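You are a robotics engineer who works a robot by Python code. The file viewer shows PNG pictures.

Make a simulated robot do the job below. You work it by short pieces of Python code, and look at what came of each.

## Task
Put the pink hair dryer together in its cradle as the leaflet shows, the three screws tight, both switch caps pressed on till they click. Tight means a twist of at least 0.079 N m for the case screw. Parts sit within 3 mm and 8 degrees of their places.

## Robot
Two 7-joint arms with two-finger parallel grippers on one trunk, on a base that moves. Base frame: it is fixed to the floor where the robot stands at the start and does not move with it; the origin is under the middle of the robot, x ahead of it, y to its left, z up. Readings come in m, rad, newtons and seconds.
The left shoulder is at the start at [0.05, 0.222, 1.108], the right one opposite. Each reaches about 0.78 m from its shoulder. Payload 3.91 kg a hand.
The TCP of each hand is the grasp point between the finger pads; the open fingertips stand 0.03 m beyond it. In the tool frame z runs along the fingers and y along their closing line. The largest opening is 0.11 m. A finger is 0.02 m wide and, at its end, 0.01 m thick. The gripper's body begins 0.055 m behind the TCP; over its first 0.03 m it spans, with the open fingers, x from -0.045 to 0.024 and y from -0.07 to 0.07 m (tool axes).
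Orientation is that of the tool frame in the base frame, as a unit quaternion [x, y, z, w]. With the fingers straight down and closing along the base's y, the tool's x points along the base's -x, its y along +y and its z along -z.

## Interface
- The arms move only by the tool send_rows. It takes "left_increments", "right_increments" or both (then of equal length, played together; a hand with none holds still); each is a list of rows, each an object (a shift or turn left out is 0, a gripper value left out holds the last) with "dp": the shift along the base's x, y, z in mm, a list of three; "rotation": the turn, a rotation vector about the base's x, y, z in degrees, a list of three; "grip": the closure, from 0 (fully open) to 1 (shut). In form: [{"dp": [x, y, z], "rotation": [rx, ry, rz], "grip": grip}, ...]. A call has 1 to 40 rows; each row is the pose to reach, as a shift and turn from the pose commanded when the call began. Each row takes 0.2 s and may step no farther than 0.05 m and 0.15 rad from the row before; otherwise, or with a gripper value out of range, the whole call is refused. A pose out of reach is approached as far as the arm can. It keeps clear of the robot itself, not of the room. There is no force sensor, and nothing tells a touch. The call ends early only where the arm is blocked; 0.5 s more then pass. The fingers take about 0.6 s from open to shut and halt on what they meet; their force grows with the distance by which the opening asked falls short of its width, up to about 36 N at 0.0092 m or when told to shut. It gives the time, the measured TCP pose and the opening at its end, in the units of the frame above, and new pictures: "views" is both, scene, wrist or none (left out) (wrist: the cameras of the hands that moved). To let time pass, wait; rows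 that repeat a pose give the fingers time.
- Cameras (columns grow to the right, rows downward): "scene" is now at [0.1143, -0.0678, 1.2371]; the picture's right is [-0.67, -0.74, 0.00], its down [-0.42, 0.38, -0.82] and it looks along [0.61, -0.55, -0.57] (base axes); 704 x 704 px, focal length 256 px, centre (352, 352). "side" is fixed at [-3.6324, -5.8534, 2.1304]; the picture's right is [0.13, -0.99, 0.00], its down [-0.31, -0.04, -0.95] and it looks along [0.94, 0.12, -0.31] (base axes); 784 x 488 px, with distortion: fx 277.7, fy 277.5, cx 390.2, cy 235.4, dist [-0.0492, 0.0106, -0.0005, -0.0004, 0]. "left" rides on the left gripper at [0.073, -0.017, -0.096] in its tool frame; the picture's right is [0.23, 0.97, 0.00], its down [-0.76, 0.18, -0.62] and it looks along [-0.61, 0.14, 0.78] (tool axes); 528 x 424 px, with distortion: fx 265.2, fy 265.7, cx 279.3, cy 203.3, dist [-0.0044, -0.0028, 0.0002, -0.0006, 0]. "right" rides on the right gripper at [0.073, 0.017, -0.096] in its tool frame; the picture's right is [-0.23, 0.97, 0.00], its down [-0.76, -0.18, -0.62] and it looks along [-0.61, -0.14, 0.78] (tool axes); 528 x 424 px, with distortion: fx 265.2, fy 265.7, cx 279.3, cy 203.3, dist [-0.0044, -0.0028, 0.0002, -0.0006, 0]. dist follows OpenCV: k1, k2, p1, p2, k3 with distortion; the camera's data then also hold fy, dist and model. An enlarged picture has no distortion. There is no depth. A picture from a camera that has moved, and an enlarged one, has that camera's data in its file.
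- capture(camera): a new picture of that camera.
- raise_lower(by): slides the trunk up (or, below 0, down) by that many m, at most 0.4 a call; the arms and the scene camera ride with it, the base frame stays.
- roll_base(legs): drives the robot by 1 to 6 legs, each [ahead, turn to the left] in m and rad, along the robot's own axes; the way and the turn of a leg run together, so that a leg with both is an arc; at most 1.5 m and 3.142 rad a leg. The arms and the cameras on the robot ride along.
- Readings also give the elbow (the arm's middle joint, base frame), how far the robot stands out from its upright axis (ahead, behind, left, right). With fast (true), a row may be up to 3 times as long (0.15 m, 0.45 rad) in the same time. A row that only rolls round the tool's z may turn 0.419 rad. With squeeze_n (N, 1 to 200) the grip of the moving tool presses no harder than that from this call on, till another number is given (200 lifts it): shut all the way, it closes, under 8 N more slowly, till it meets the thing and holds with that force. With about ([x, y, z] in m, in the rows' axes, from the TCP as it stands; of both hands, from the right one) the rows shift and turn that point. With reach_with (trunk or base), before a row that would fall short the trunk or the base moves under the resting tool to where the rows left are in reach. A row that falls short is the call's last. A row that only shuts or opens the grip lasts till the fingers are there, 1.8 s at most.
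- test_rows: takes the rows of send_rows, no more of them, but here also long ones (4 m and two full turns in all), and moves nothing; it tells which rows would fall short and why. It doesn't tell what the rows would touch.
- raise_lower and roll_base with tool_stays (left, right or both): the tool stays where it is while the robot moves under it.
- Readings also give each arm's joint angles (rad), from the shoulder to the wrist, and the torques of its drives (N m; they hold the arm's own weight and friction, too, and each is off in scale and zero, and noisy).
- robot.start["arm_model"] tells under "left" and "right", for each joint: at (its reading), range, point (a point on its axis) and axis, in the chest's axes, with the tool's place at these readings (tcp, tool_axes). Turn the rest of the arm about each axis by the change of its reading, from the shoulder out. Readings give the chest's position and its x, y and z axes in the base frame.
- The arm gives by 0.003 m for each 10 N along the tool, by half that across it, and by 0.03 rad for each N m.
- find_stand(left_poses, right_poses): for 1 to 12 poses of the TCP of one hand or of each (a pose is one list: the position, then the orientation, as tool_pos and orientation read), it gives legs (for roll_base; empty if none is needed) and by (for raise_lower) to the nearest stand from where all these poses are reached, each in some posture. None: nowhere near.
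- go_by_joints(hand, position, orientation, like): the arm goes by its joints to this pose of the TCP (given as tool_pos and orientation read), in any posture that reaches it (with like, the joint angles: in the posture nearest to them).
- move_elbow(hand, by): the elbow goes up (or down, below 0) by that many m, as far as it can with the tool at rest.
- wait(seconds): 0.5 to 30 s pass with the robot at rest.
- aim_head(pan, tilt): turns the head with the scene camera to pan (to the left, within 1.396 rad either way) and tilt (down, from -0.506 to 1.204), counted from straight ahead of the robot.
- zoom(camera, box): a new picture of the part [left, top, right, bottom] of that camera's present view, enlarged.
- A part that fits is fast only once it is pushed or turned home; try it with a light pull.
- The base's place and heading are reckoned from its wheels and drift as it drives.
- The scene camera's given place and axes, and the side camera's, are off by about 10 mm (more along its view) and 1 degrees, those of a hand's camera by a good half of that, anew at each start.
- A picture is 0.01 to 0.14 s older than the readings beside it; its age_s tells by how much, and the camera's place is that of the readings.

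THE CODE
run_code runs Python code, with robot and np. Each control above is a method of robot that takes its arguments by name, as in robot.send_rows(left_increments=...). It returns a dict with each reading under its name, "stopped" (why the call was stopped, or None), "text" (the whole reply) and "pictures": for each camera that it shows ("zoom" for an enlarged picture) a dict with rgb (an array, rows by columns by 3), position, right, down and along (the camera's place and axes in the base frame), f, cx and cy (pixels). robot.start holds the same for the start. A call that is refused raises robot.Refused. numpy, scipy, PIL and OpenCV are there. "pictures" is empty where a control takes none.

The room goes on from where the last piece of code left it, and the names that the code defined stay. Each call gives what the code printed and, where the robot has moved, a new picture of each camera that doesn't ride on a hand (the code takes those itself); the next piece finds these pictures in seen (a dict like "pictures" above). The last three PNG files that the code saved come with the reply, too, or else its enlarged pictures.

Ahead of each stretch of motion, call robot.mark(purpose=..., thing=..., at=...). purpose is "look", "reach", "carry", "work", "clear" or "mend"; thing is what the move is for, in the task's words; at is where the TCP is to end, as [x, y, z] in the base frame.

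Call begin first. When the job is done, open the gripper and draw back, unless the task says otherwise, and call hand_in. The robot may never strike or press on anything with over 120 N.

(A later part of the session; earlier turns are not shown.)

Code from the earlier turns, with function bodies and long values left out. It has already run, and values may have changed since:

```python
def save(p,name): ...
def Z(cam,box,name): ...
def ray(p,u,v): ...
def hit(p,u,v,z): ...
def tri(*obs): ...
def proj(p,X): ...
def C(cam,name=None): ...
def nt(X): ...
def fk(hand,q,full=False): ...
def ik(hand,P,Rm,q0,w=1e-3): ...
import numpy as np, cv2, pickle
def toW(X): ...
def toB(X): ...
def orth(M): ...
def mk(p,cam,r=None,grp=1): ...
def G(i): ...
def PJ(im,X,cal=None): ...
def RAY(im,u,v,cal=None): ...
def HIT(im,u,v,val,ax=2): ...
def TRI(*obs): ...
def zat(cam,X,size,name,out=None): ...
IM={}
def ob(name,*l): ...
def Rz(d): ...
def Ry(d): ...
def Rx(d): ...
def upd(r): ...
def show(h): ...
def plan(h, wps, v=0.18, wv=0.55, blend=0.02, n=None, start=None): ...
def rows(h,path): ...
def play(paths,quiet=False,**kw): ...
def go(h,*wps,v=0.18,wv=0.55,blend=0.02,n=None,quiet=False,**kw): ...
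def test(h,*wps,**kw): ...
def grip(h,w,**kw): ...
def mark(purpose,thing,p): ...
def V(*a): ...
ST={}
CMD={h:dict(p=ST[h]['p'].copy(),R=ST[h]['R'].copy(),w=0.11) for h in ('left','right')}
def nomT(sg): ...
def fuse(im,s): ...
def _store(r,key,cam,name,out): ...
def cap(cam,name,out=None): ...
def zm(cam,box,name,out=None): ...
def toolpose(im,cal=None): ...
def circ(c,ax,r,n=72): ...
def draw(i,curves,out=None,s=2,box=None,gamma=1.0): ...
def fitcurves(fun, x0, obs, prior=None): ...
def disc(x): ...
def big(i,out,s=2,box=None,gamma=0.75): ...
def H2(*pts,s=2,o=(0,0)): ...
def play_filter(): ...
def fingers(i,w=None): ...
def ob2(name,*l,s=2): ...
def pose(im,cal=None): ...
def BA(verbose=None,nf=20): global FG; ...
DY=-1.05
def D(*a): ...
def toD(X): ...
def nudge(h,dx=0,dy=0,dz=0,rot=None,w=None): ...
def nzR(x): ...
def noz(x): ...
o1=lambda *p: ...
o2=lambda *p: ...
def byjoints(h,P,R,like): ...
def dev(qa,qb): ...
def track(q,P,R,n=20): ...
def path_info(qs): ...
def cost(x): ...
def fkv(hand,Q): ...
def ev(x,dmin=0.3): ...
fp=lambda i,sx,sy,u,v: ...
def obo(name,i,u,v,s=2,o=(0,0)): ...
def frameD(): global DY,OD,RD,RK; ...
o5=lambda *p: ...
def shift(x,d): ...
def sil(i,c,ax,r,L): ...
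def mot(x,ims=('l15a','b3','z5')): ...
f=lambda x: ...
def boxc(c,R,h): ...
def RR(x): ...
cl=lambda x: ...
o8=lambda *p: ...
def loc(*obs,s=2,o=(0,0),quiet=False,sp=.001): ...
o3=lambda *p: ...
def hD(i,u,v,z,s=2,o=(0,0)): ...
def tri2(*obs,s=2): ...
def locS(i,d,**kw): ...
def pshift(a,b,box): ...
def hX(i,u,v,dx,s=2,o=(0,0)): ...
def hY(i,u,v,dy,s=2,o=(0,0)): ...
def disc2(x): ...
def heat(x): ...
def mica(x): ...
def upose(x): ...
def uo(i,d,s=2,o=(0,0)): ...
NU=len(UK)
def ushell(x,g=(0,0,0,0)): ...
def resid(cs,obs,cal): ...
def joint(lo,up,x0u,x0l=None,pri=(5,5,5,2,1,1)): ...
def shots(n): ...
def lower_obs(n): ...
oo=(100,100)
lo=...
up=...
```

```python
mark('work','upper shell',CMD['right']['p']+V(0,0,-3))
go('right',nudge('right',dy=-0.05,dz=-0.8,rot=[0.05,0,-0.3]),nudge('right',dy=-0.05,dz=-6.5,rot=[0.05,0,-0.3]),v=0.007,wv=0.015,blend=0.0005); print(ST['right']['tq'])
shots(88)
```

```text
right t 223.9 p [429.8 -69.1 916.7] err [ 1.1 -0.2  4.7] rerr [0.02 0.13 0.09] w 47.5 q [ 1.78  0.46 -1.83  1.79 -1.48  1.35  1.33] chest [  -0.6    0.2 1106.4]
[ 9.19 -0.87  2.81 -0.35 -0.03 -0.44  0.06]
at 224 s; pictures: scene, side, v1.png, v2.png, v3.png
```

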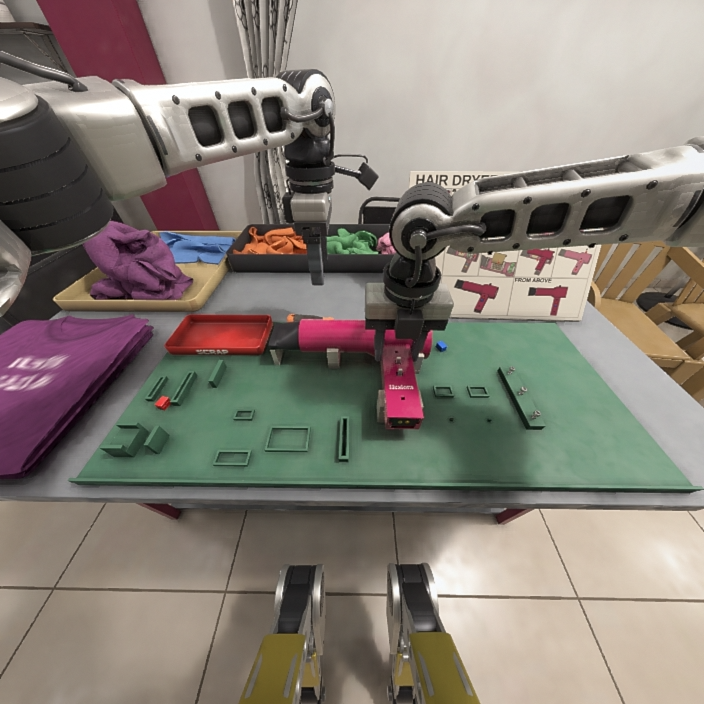

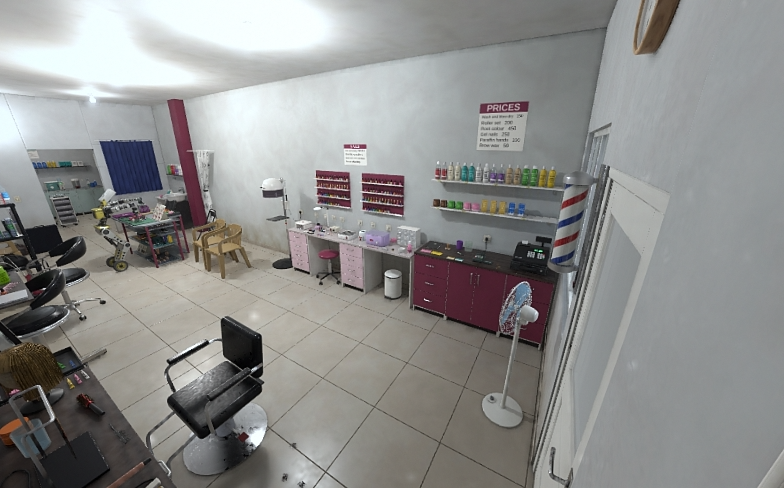

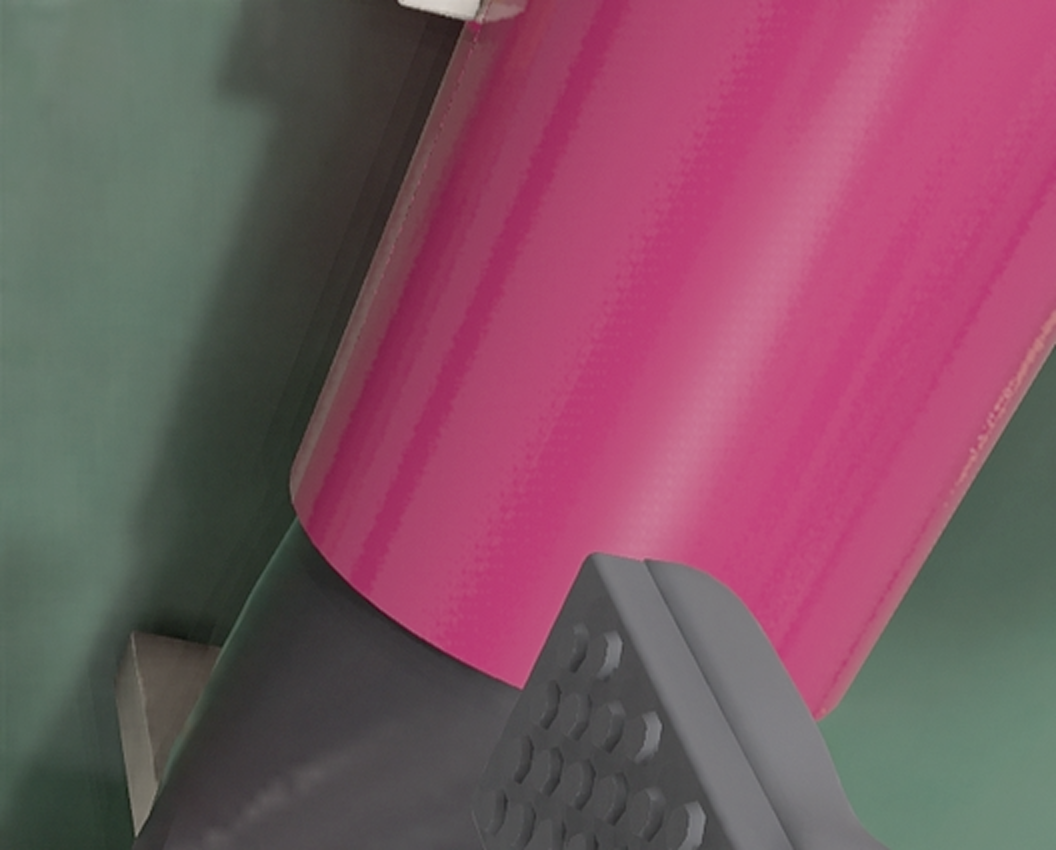

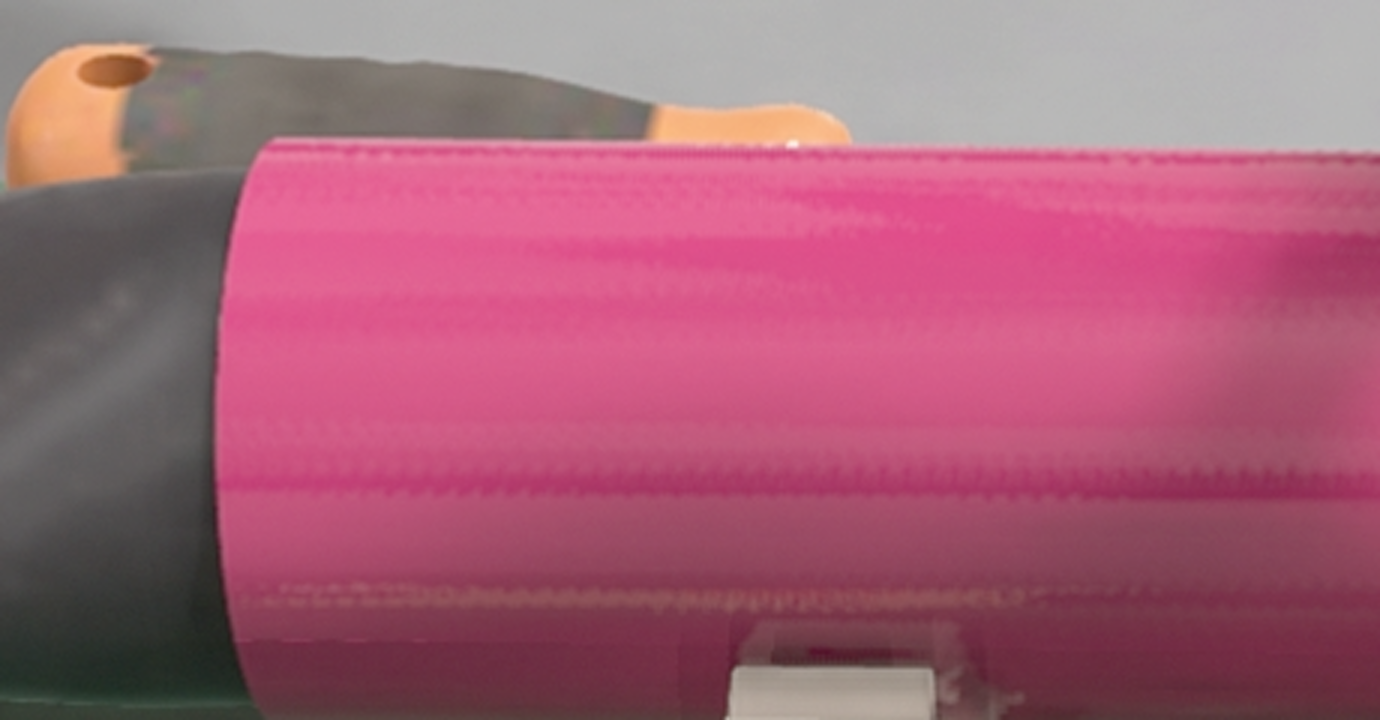

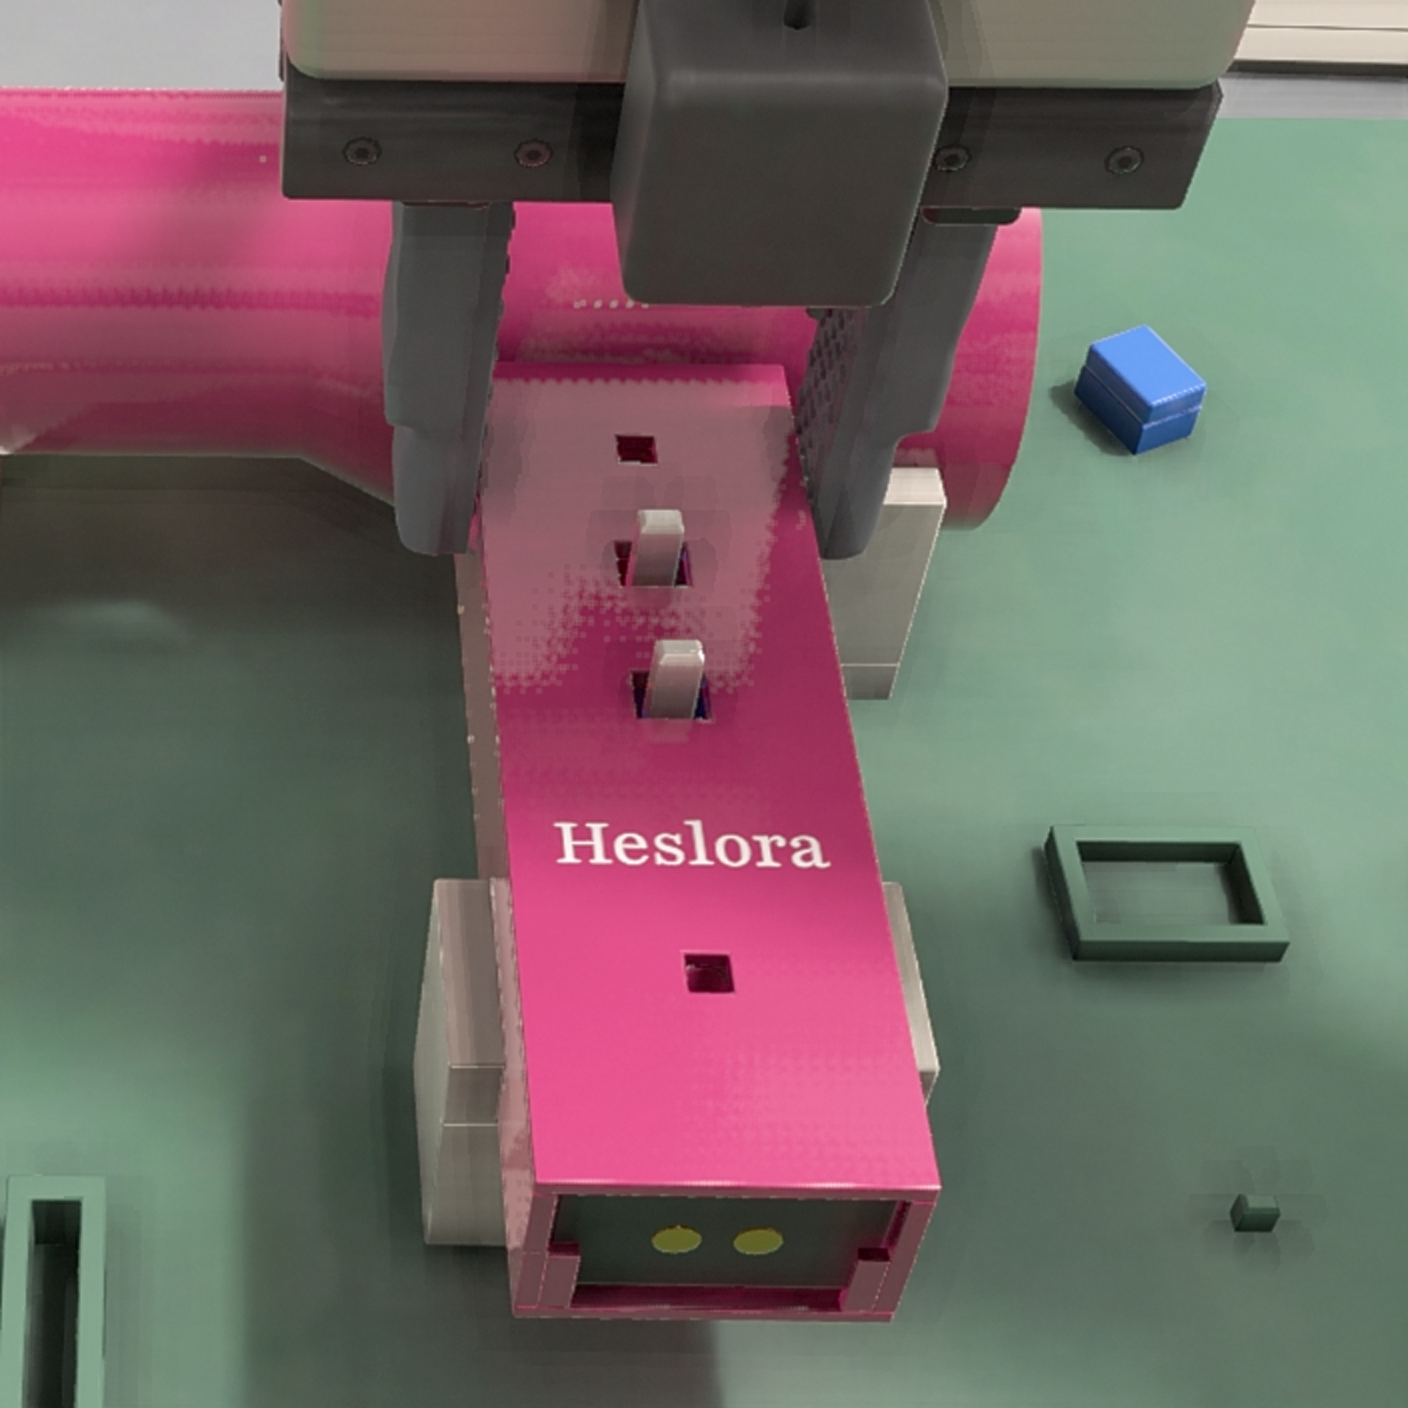

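```python
go('right',nudge('right',dz=7.2),v=0.012); print(ST['right']['tq'])
shots(89)
print('upper',pshift('s88b','s89b',[270,400,430,520]),'lower end',pshift('s88b','s89b',[260,630,450,668]))
```

```text
right t 225.0 p [429.5 -68.9 917.6] err [ 0.8 -0.  -1.6] rerr [ 0.05  0.02 -0.02] w 47.5 q [ 1.78  0.46 -1.83  1.79 -1.47  1.35  1.33] chest [   0.1    0.2 1108.1]
[13.82  0.33  5.98 -0.97  0.06 -0.03 -0.07]
upper (array([ 2.04, -2.25], dtype=float32), 0.993) lower end (array([0.67, 1.15], dtype=float32), 0.993)
at 225 s; pictures: scene, side, v1.png, v2.png, v3.png
```

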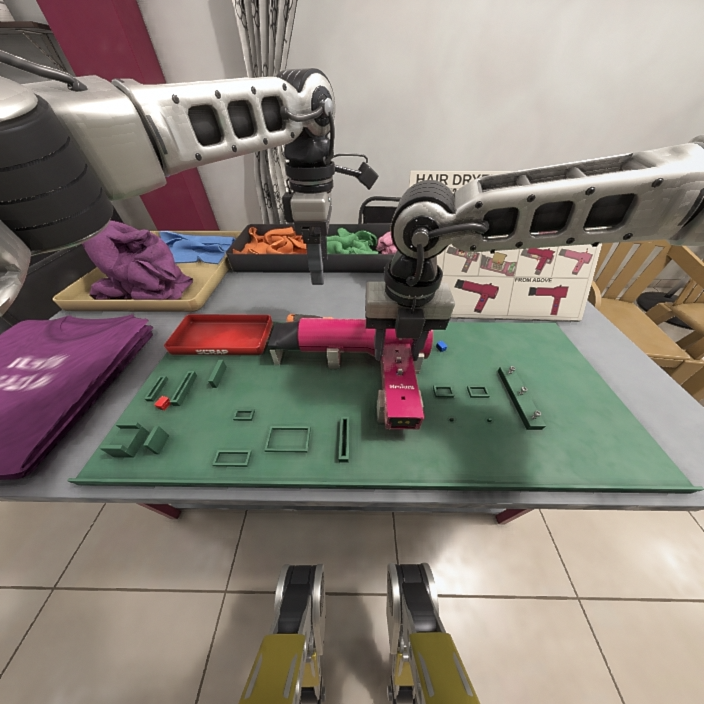

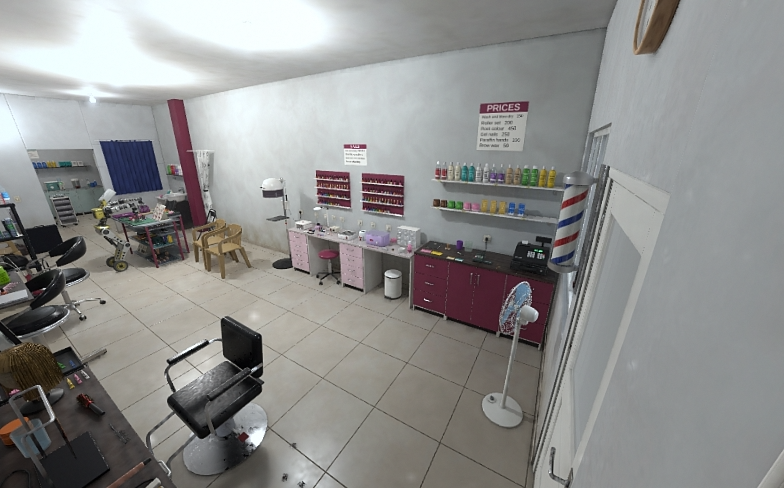

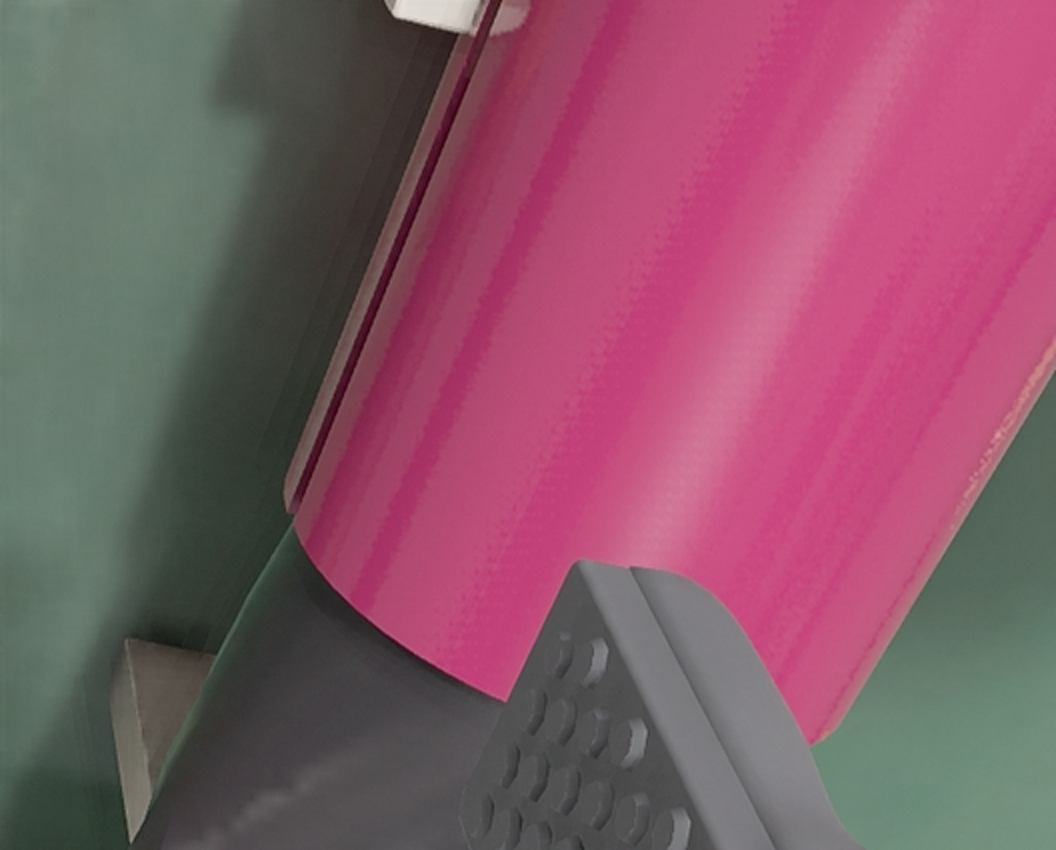

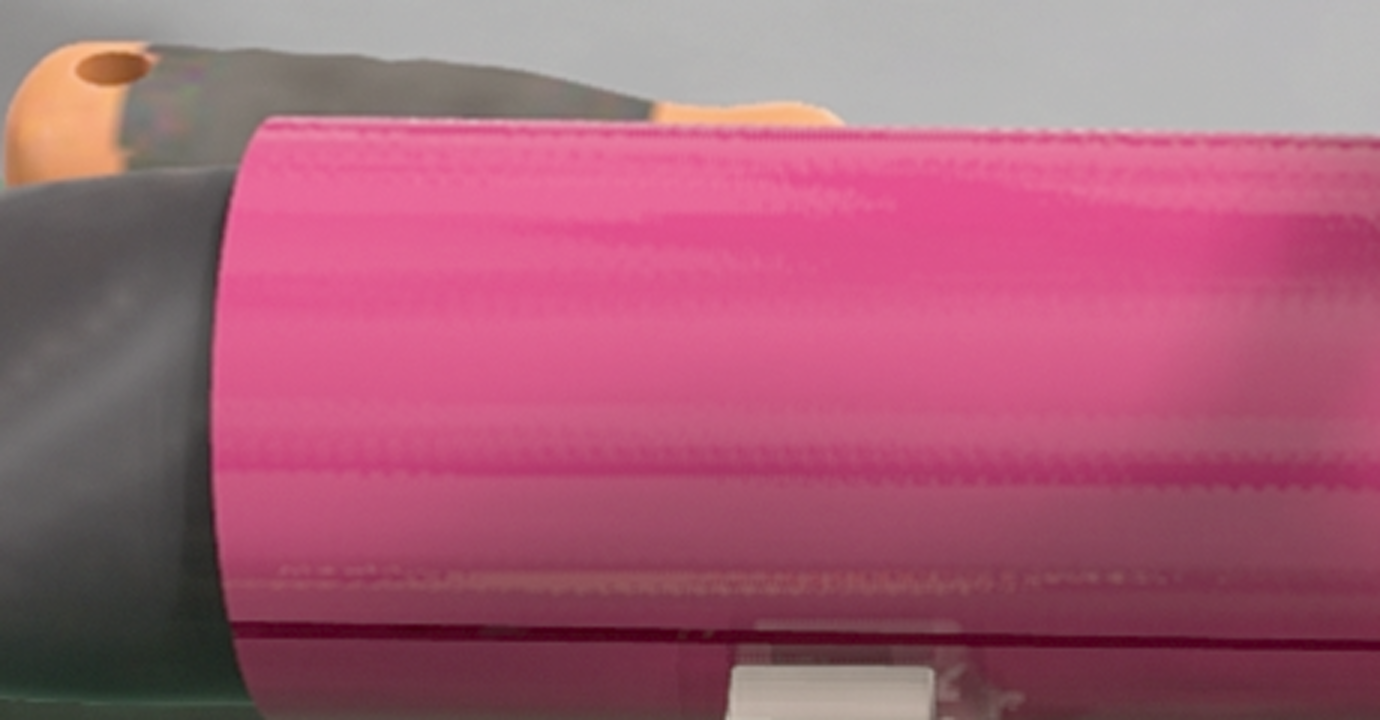

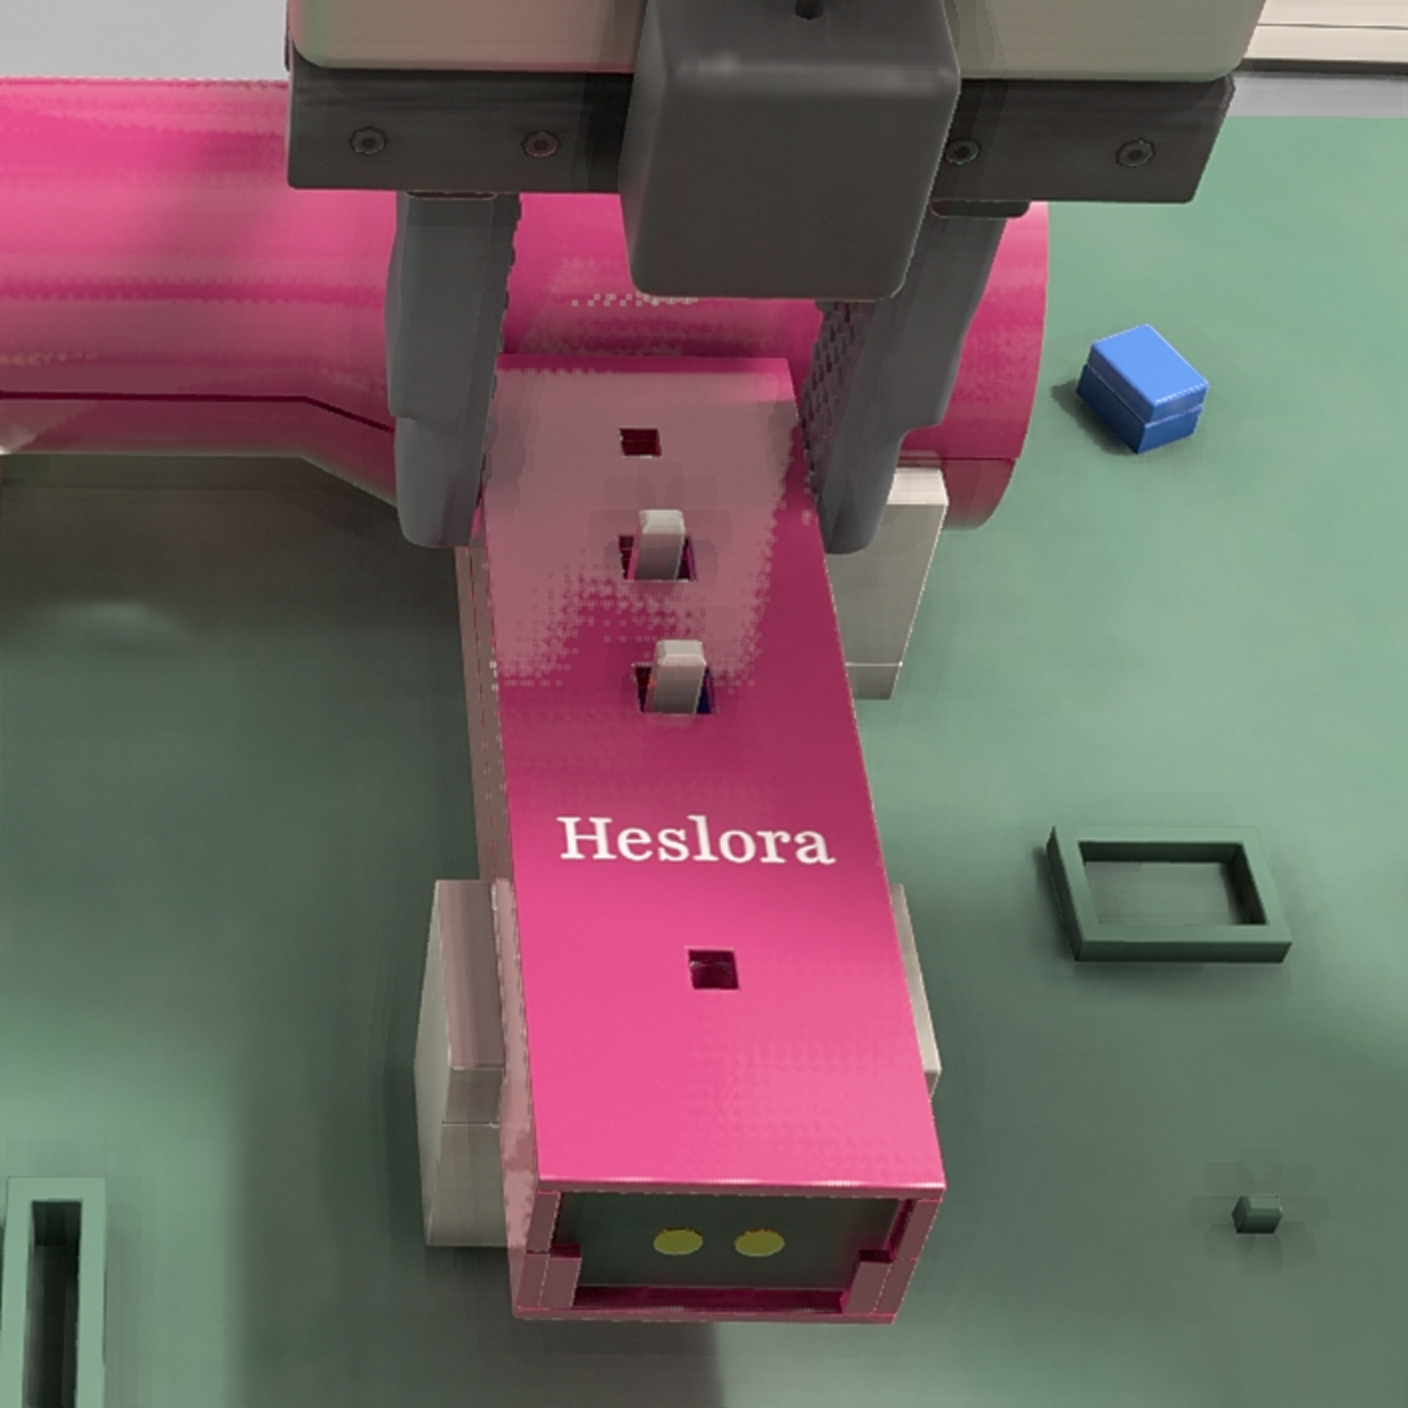

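```python
go('right',nudge('right',dz=-6.2),v=0.012); print(ST['right']['tq'])
mark('clear','upper shell',D(-57,0,80))
s=dict(CMD['right']); s['p']=s['p']+V(0,0,3.3); s2=dict(s); s2['w']=0.060
play({'right':[s,s2,s2,s2]})
shots(90)
```

```text
right t 226.1 p [428.9 -67.9 917. ] err [0.2 0.9 4. ] rerr [ 0.02  0.13 -0.02] w 47.5 q [ 1.78  0.46 -1.83  1.79 -1.48  1.36  1.33] chest [  -0.2    0.2 1108.3]
[10.77 -0.09  4.24 -0.65 -0.02 -0.46 -0.03]
right t 227.2 p [428.9 -67.9 917.1] err [0.2 0.9 0.8] rerr [ 0.02  0.13 -0.02] w 59.5 q [ 1.78  0.46 -1.83  1.79 -1.48  1.36  1.33] chest [   0.1    0.3 1108.2]
at 227 s; pictures: scene, side, v1.png, v2.png, v3.png
```

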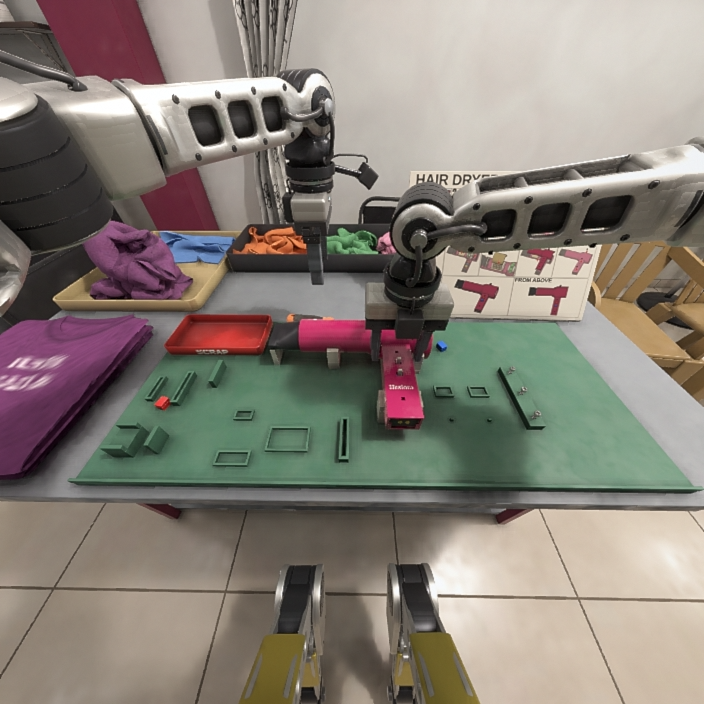

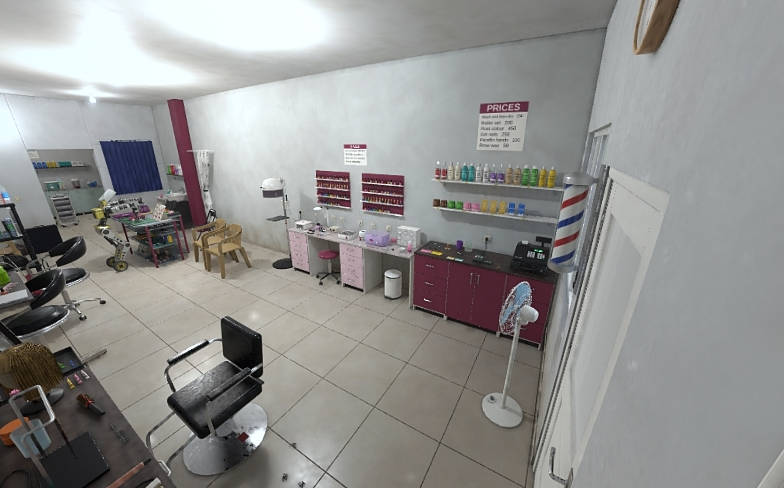

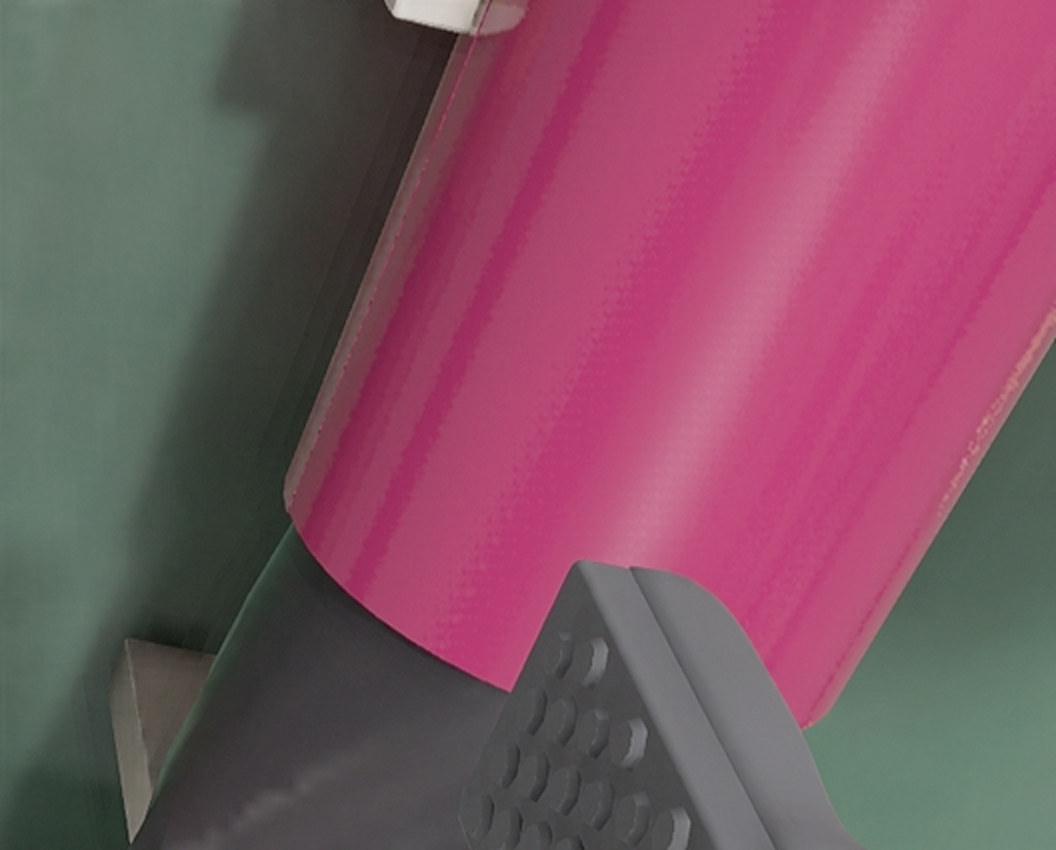

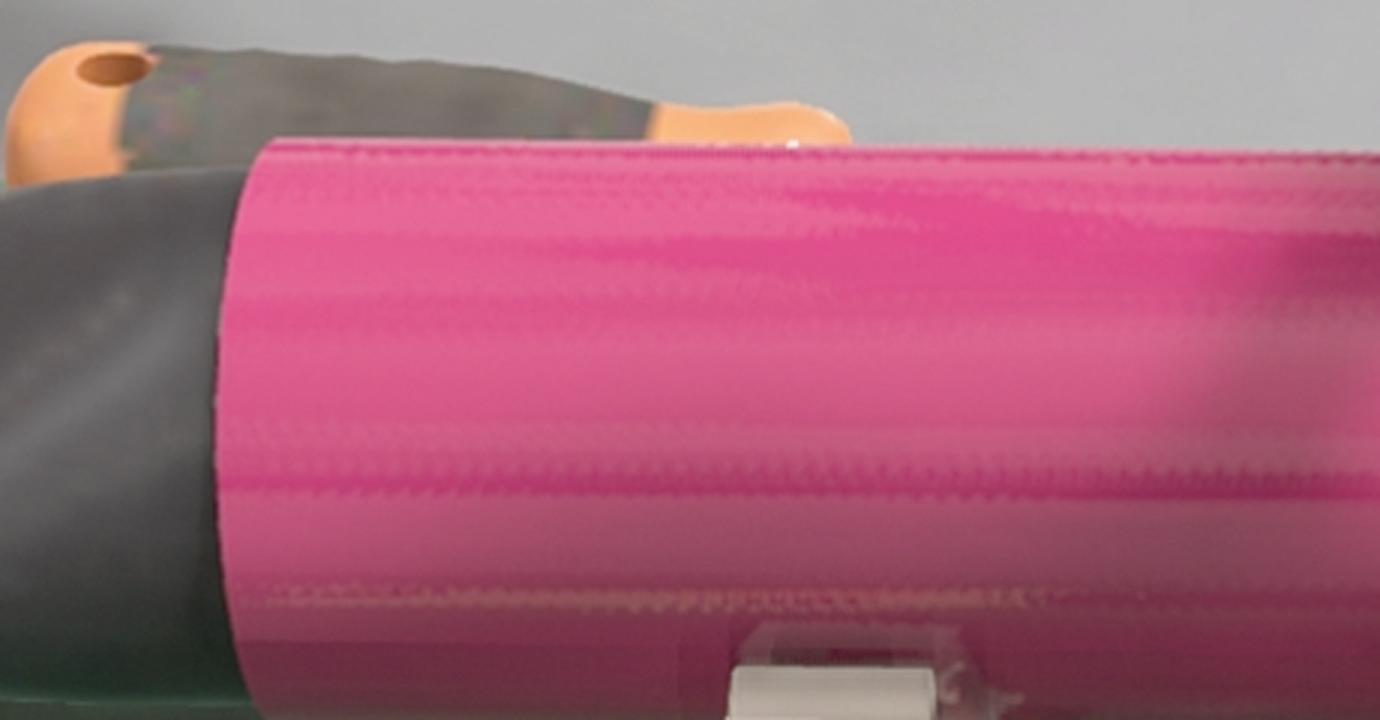

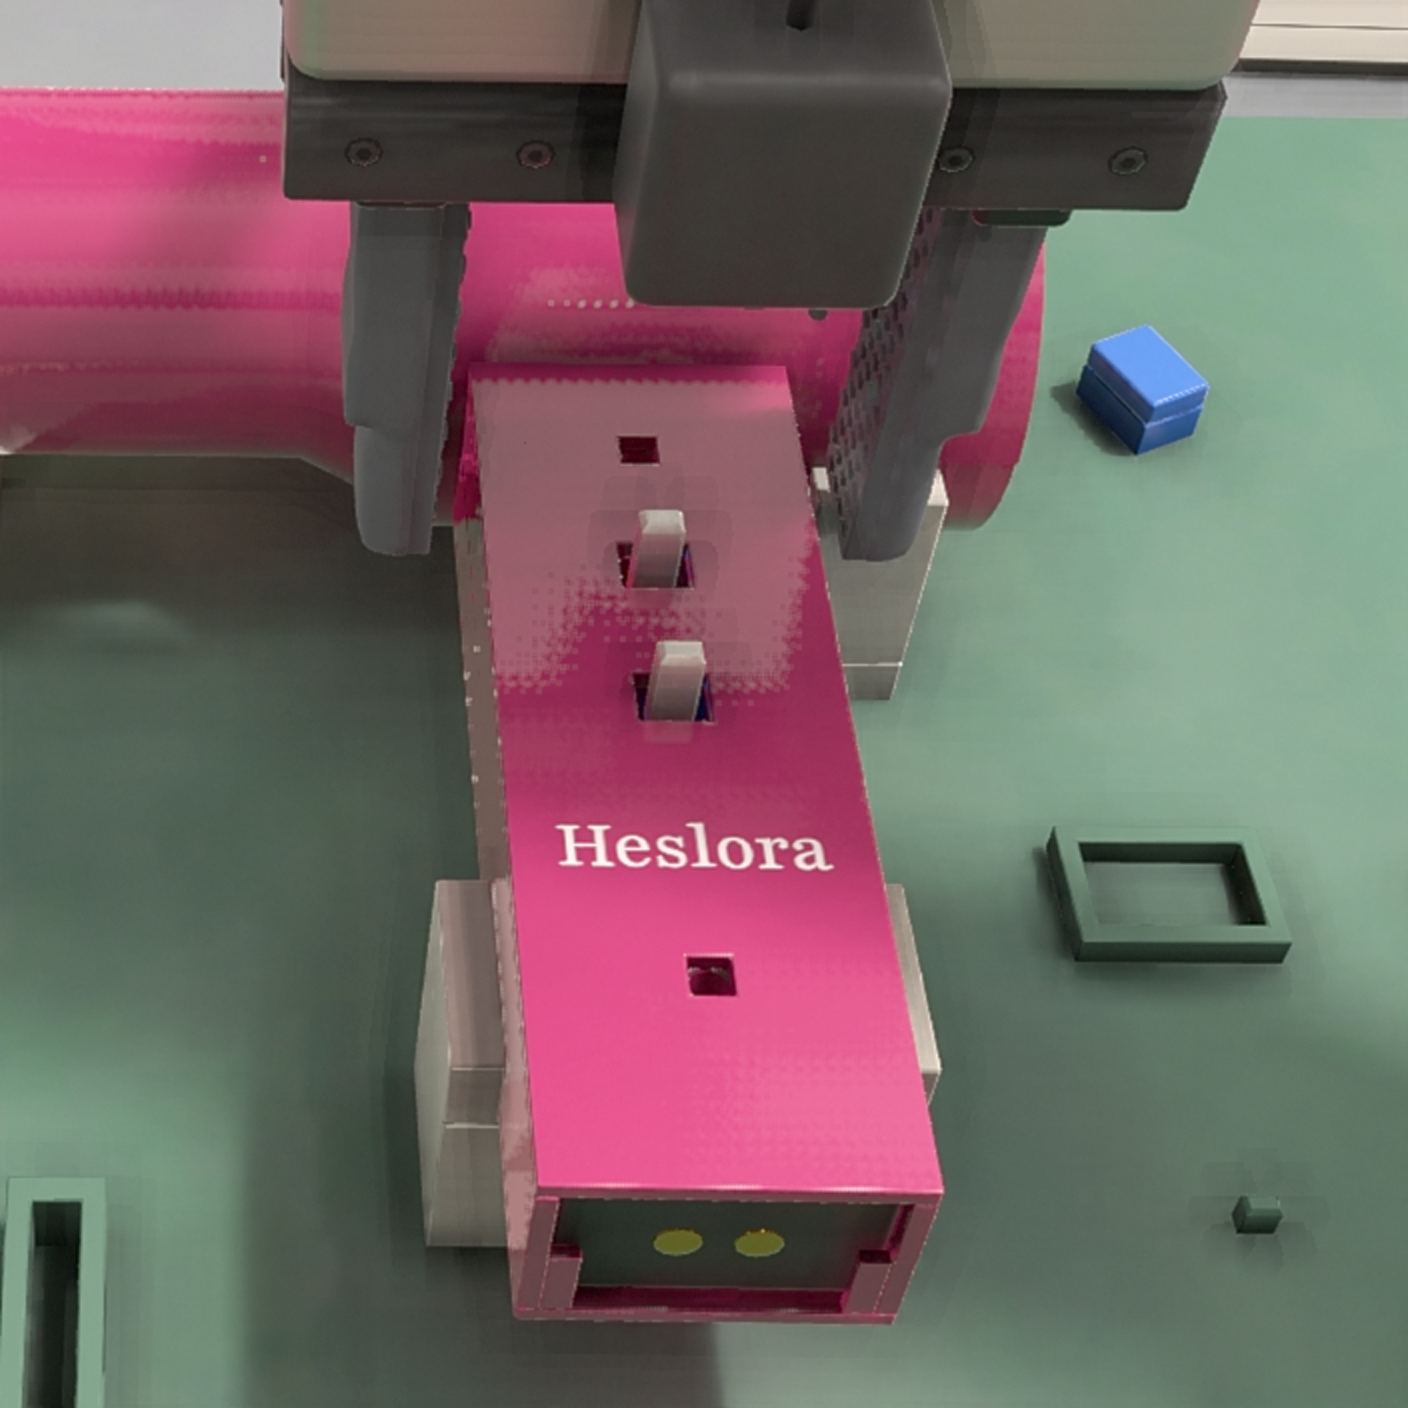

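```python
import inspect
cap('scene','s100','v1.png')
zm('scene',[440,290,630,440],'s100b','v2.png')
cap('right','r100','v3.png')
print([k for k in IM.keys()])
```

```text
['z1', 'z2', 'z3', 'z5', 'z6', 'S0', 'zr1', 'zr2', 'R0', 'zl1', 'L0', 'S1', 'a1', 'a2', 'a3', 'b1', 'b2', 'b3', 'b4', 'b5', 'b6', 'b7', 'L1', 'R1', 'l1a', 'l1b', 'l1c', 'l1d', 'l1e', 'l1f', 'r1a', 'r1b', 'r1c', 'lfA0', 'lfB0', 'L2', 'a4', 'a5', 'l2a', 'l2b', 'l2c', 'l2d', 'lfA1', 'lfB1', 'l2e', 'L3', '_tmp', 'l3a', 'l3b', 'l3c', 'lf2', 'b8', 'l3d', 'l3e', 'L4', 'l4a', 'l5a', 'L6', 'l6a', 'S6', 'l6b', 'l6c', 'l6d', 'l7a', 'l8a', 's8', 'l9a', 's9', 'l10a', 'L11', 'l11a', 'l11b', 'l11c', 'l11d', 'l12a', 'l13a', 'l14a', 'n1', 's15', 'L15', 'R1b', 'R2', 'r2a', 'r2b', 'r2c', 'r2d', 'R3', 'r3a', 's3a', 'r4a', 'R5', 'r5a', 'r5b', 'r5c', 's5', 's6', 'r6a', 's7', 'r7a', 'R8', 'r8a', 'r8b', 'r8c', 'r8d', 'l15a', 'r8e', 'l16a', 's16', 'l17a', 'L18', 'l18a', 's18', 'l18b', 's19', 'l19a', 's20', 's21', 's22', 'l22a', 's23', 'l23a', 'r9a', 's24', 's24c', 'r10a', 's25c', 'r11a', 'r12a', 's26', 'R12', 'r12b', 'r12c', 'r12d', 's27', 'r13a', 's28', 'r14a', 's29', 'r15a', 's30', 'r16a', 'r17a', 's31', 'r18a', 'r19a', 's32', 'r20a', 's33', 'r21a', 's34', 'r22a', 's35', 'r23a', 'r24a', 's36', 'r25a', 's37', 'r26a', 'r27a', 'L30', 'l30a', 'l30b', 'r30a', 'S40', 'lf6', 's40', 's41', 'l31a', 'l31b', 'l32a', 's42', 'l33a', 's43', 'l34a', 's44', 's44b', 's45b', 's45', 's46', 's47b', 's47', 's48', 'l35a', 's49', 's50', 'L35', 's51', 'l35h', 'l35c', 'l36a', 'l37a', 's52', 'l38a', 's53', 'l39a', 's54', 's55', 's56', 'l40a', 's57', 's58', 's59', 'L41', 's60', 'l42a', 's61', 'l42b', 'l43a', 's62', 'l44a', 's63', 's64', 's65', 'l45a', 's66', 's67', 'l45b', 'l46a', 's68', 'l47a', 's69', 'l48a', 'r48a', 's70', 'r49a', 's71', 'r49b', 'r50a',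 's72', 'r51a', 's73', 'r52a', 's74', 'r52b', 'r52c', 'r53a', 's75', 's75b', 'r54a', 's76', 's77', 'r55a', 'L55', 's78', 'l55a', 'l55b', 's79a', 's79b', 'r56a', 'r57a', 'l57a', 's80a', 's80b', 'l81a', 's81a', 's81b', 'l82a', 's82a', 's82b', 'l83a', 's83a', 's83b', 'l84a', 's84a', 's84b', 's84c', 'l85a', 's85a', 's85b', 's85c', 'l86a', 's86a', 's86b', 's86c', 'l87a', 's87a', 's87b', 'l88a', 's88a', 's88b', 'l89a', 's89a', 's89b', 'l90a', 's90a', 's90b', 's100', 's100b', 'r100']
at 227 s; pictures: v1.png, v2.png, v3.png
```

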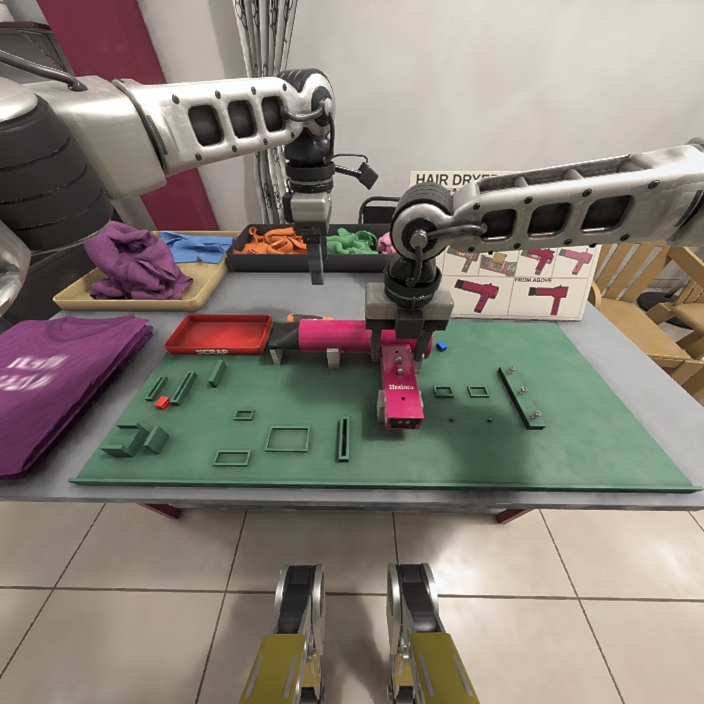

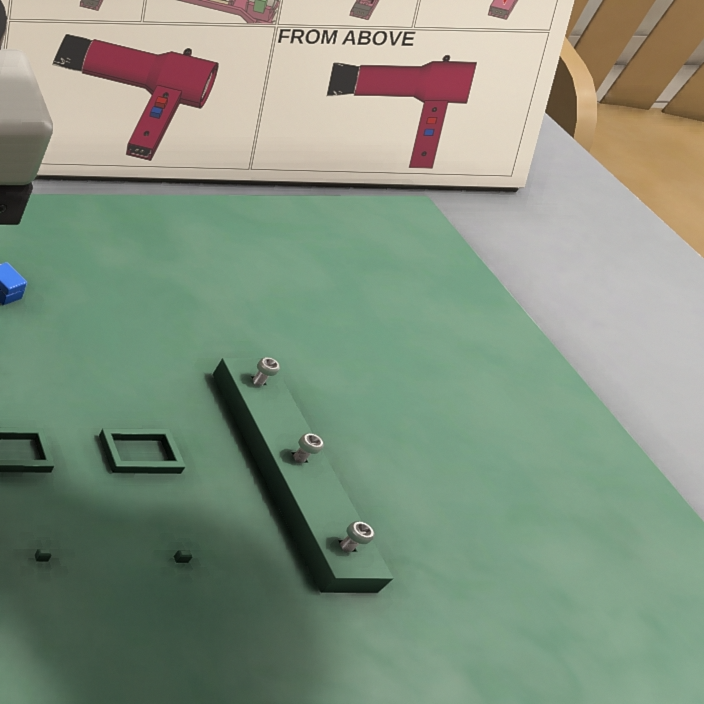

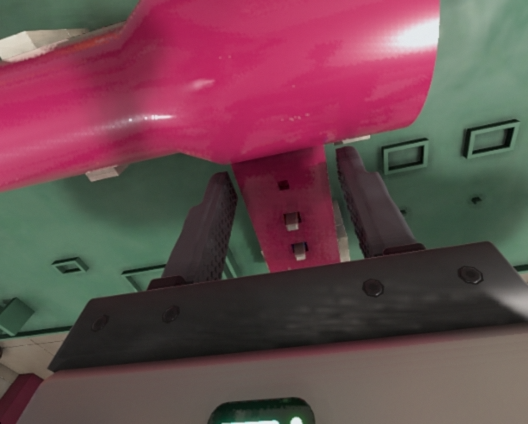

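```python
for k in ['lfA0','lfB0','lfA1','lfB1','lf2','lf6','b5','b6','b7','b8','r1a','r1b','r1c','r12d','r30a']:
    im=IM[k]; print(k,im['cam'],im['rgb'].shape,round(im['f']),(im['pos']*1e3).round())
big('lf6','v1.png',s=2)
big('lfB0','v2.png',s=2)
big('lf2','v3.png',s=2)
```

```text
lfA0 left (425, 528, 3) 1162 [ 202.  -66. 1225.]
lfB0 left (425, 528, 3) 1160 [ 202.  -66. 1225.]
lfA1 left (425, 528, 3) 1165 [ 313.   44. 1115.]
lfB1 left (425, 528, 3) 1162 [ 313.   44. 1115.]
lf2 left (425, 528, 3) 1076 [ 320.  322. 1070.]
lf6 scene (704, 704, 3) 1502 [ 131.    1. 1216.]
b5 scene (704, 704, 3) 1540 [ 131.    1. 1218.]
b6 scene (704, 704, 3) 1162 [ 131.    1. 1218.]
b7 scene (704, 704, 3) 1386 [ 131.    1. 1218.]
b8 scene (704, 704, 3) 1442 [ 131.    1. 1219.]
r1a right (425, 528, 3) 1395 [ -18. -461. 1293.]
r1b right (425, 528, 3) 1268 [ -18. -461. 1293.]
r1c right (425, 528, 3) 1376 [ -18. -461. 1293.]
r12d right (425, 528, 3) 1028 [ 563.  -62. 1046.]
r30a right (425, 528, 3) 606 [ 288. -334. 1042.]
at 227 s; pictures: v1.png, v2.png, v3.png
```

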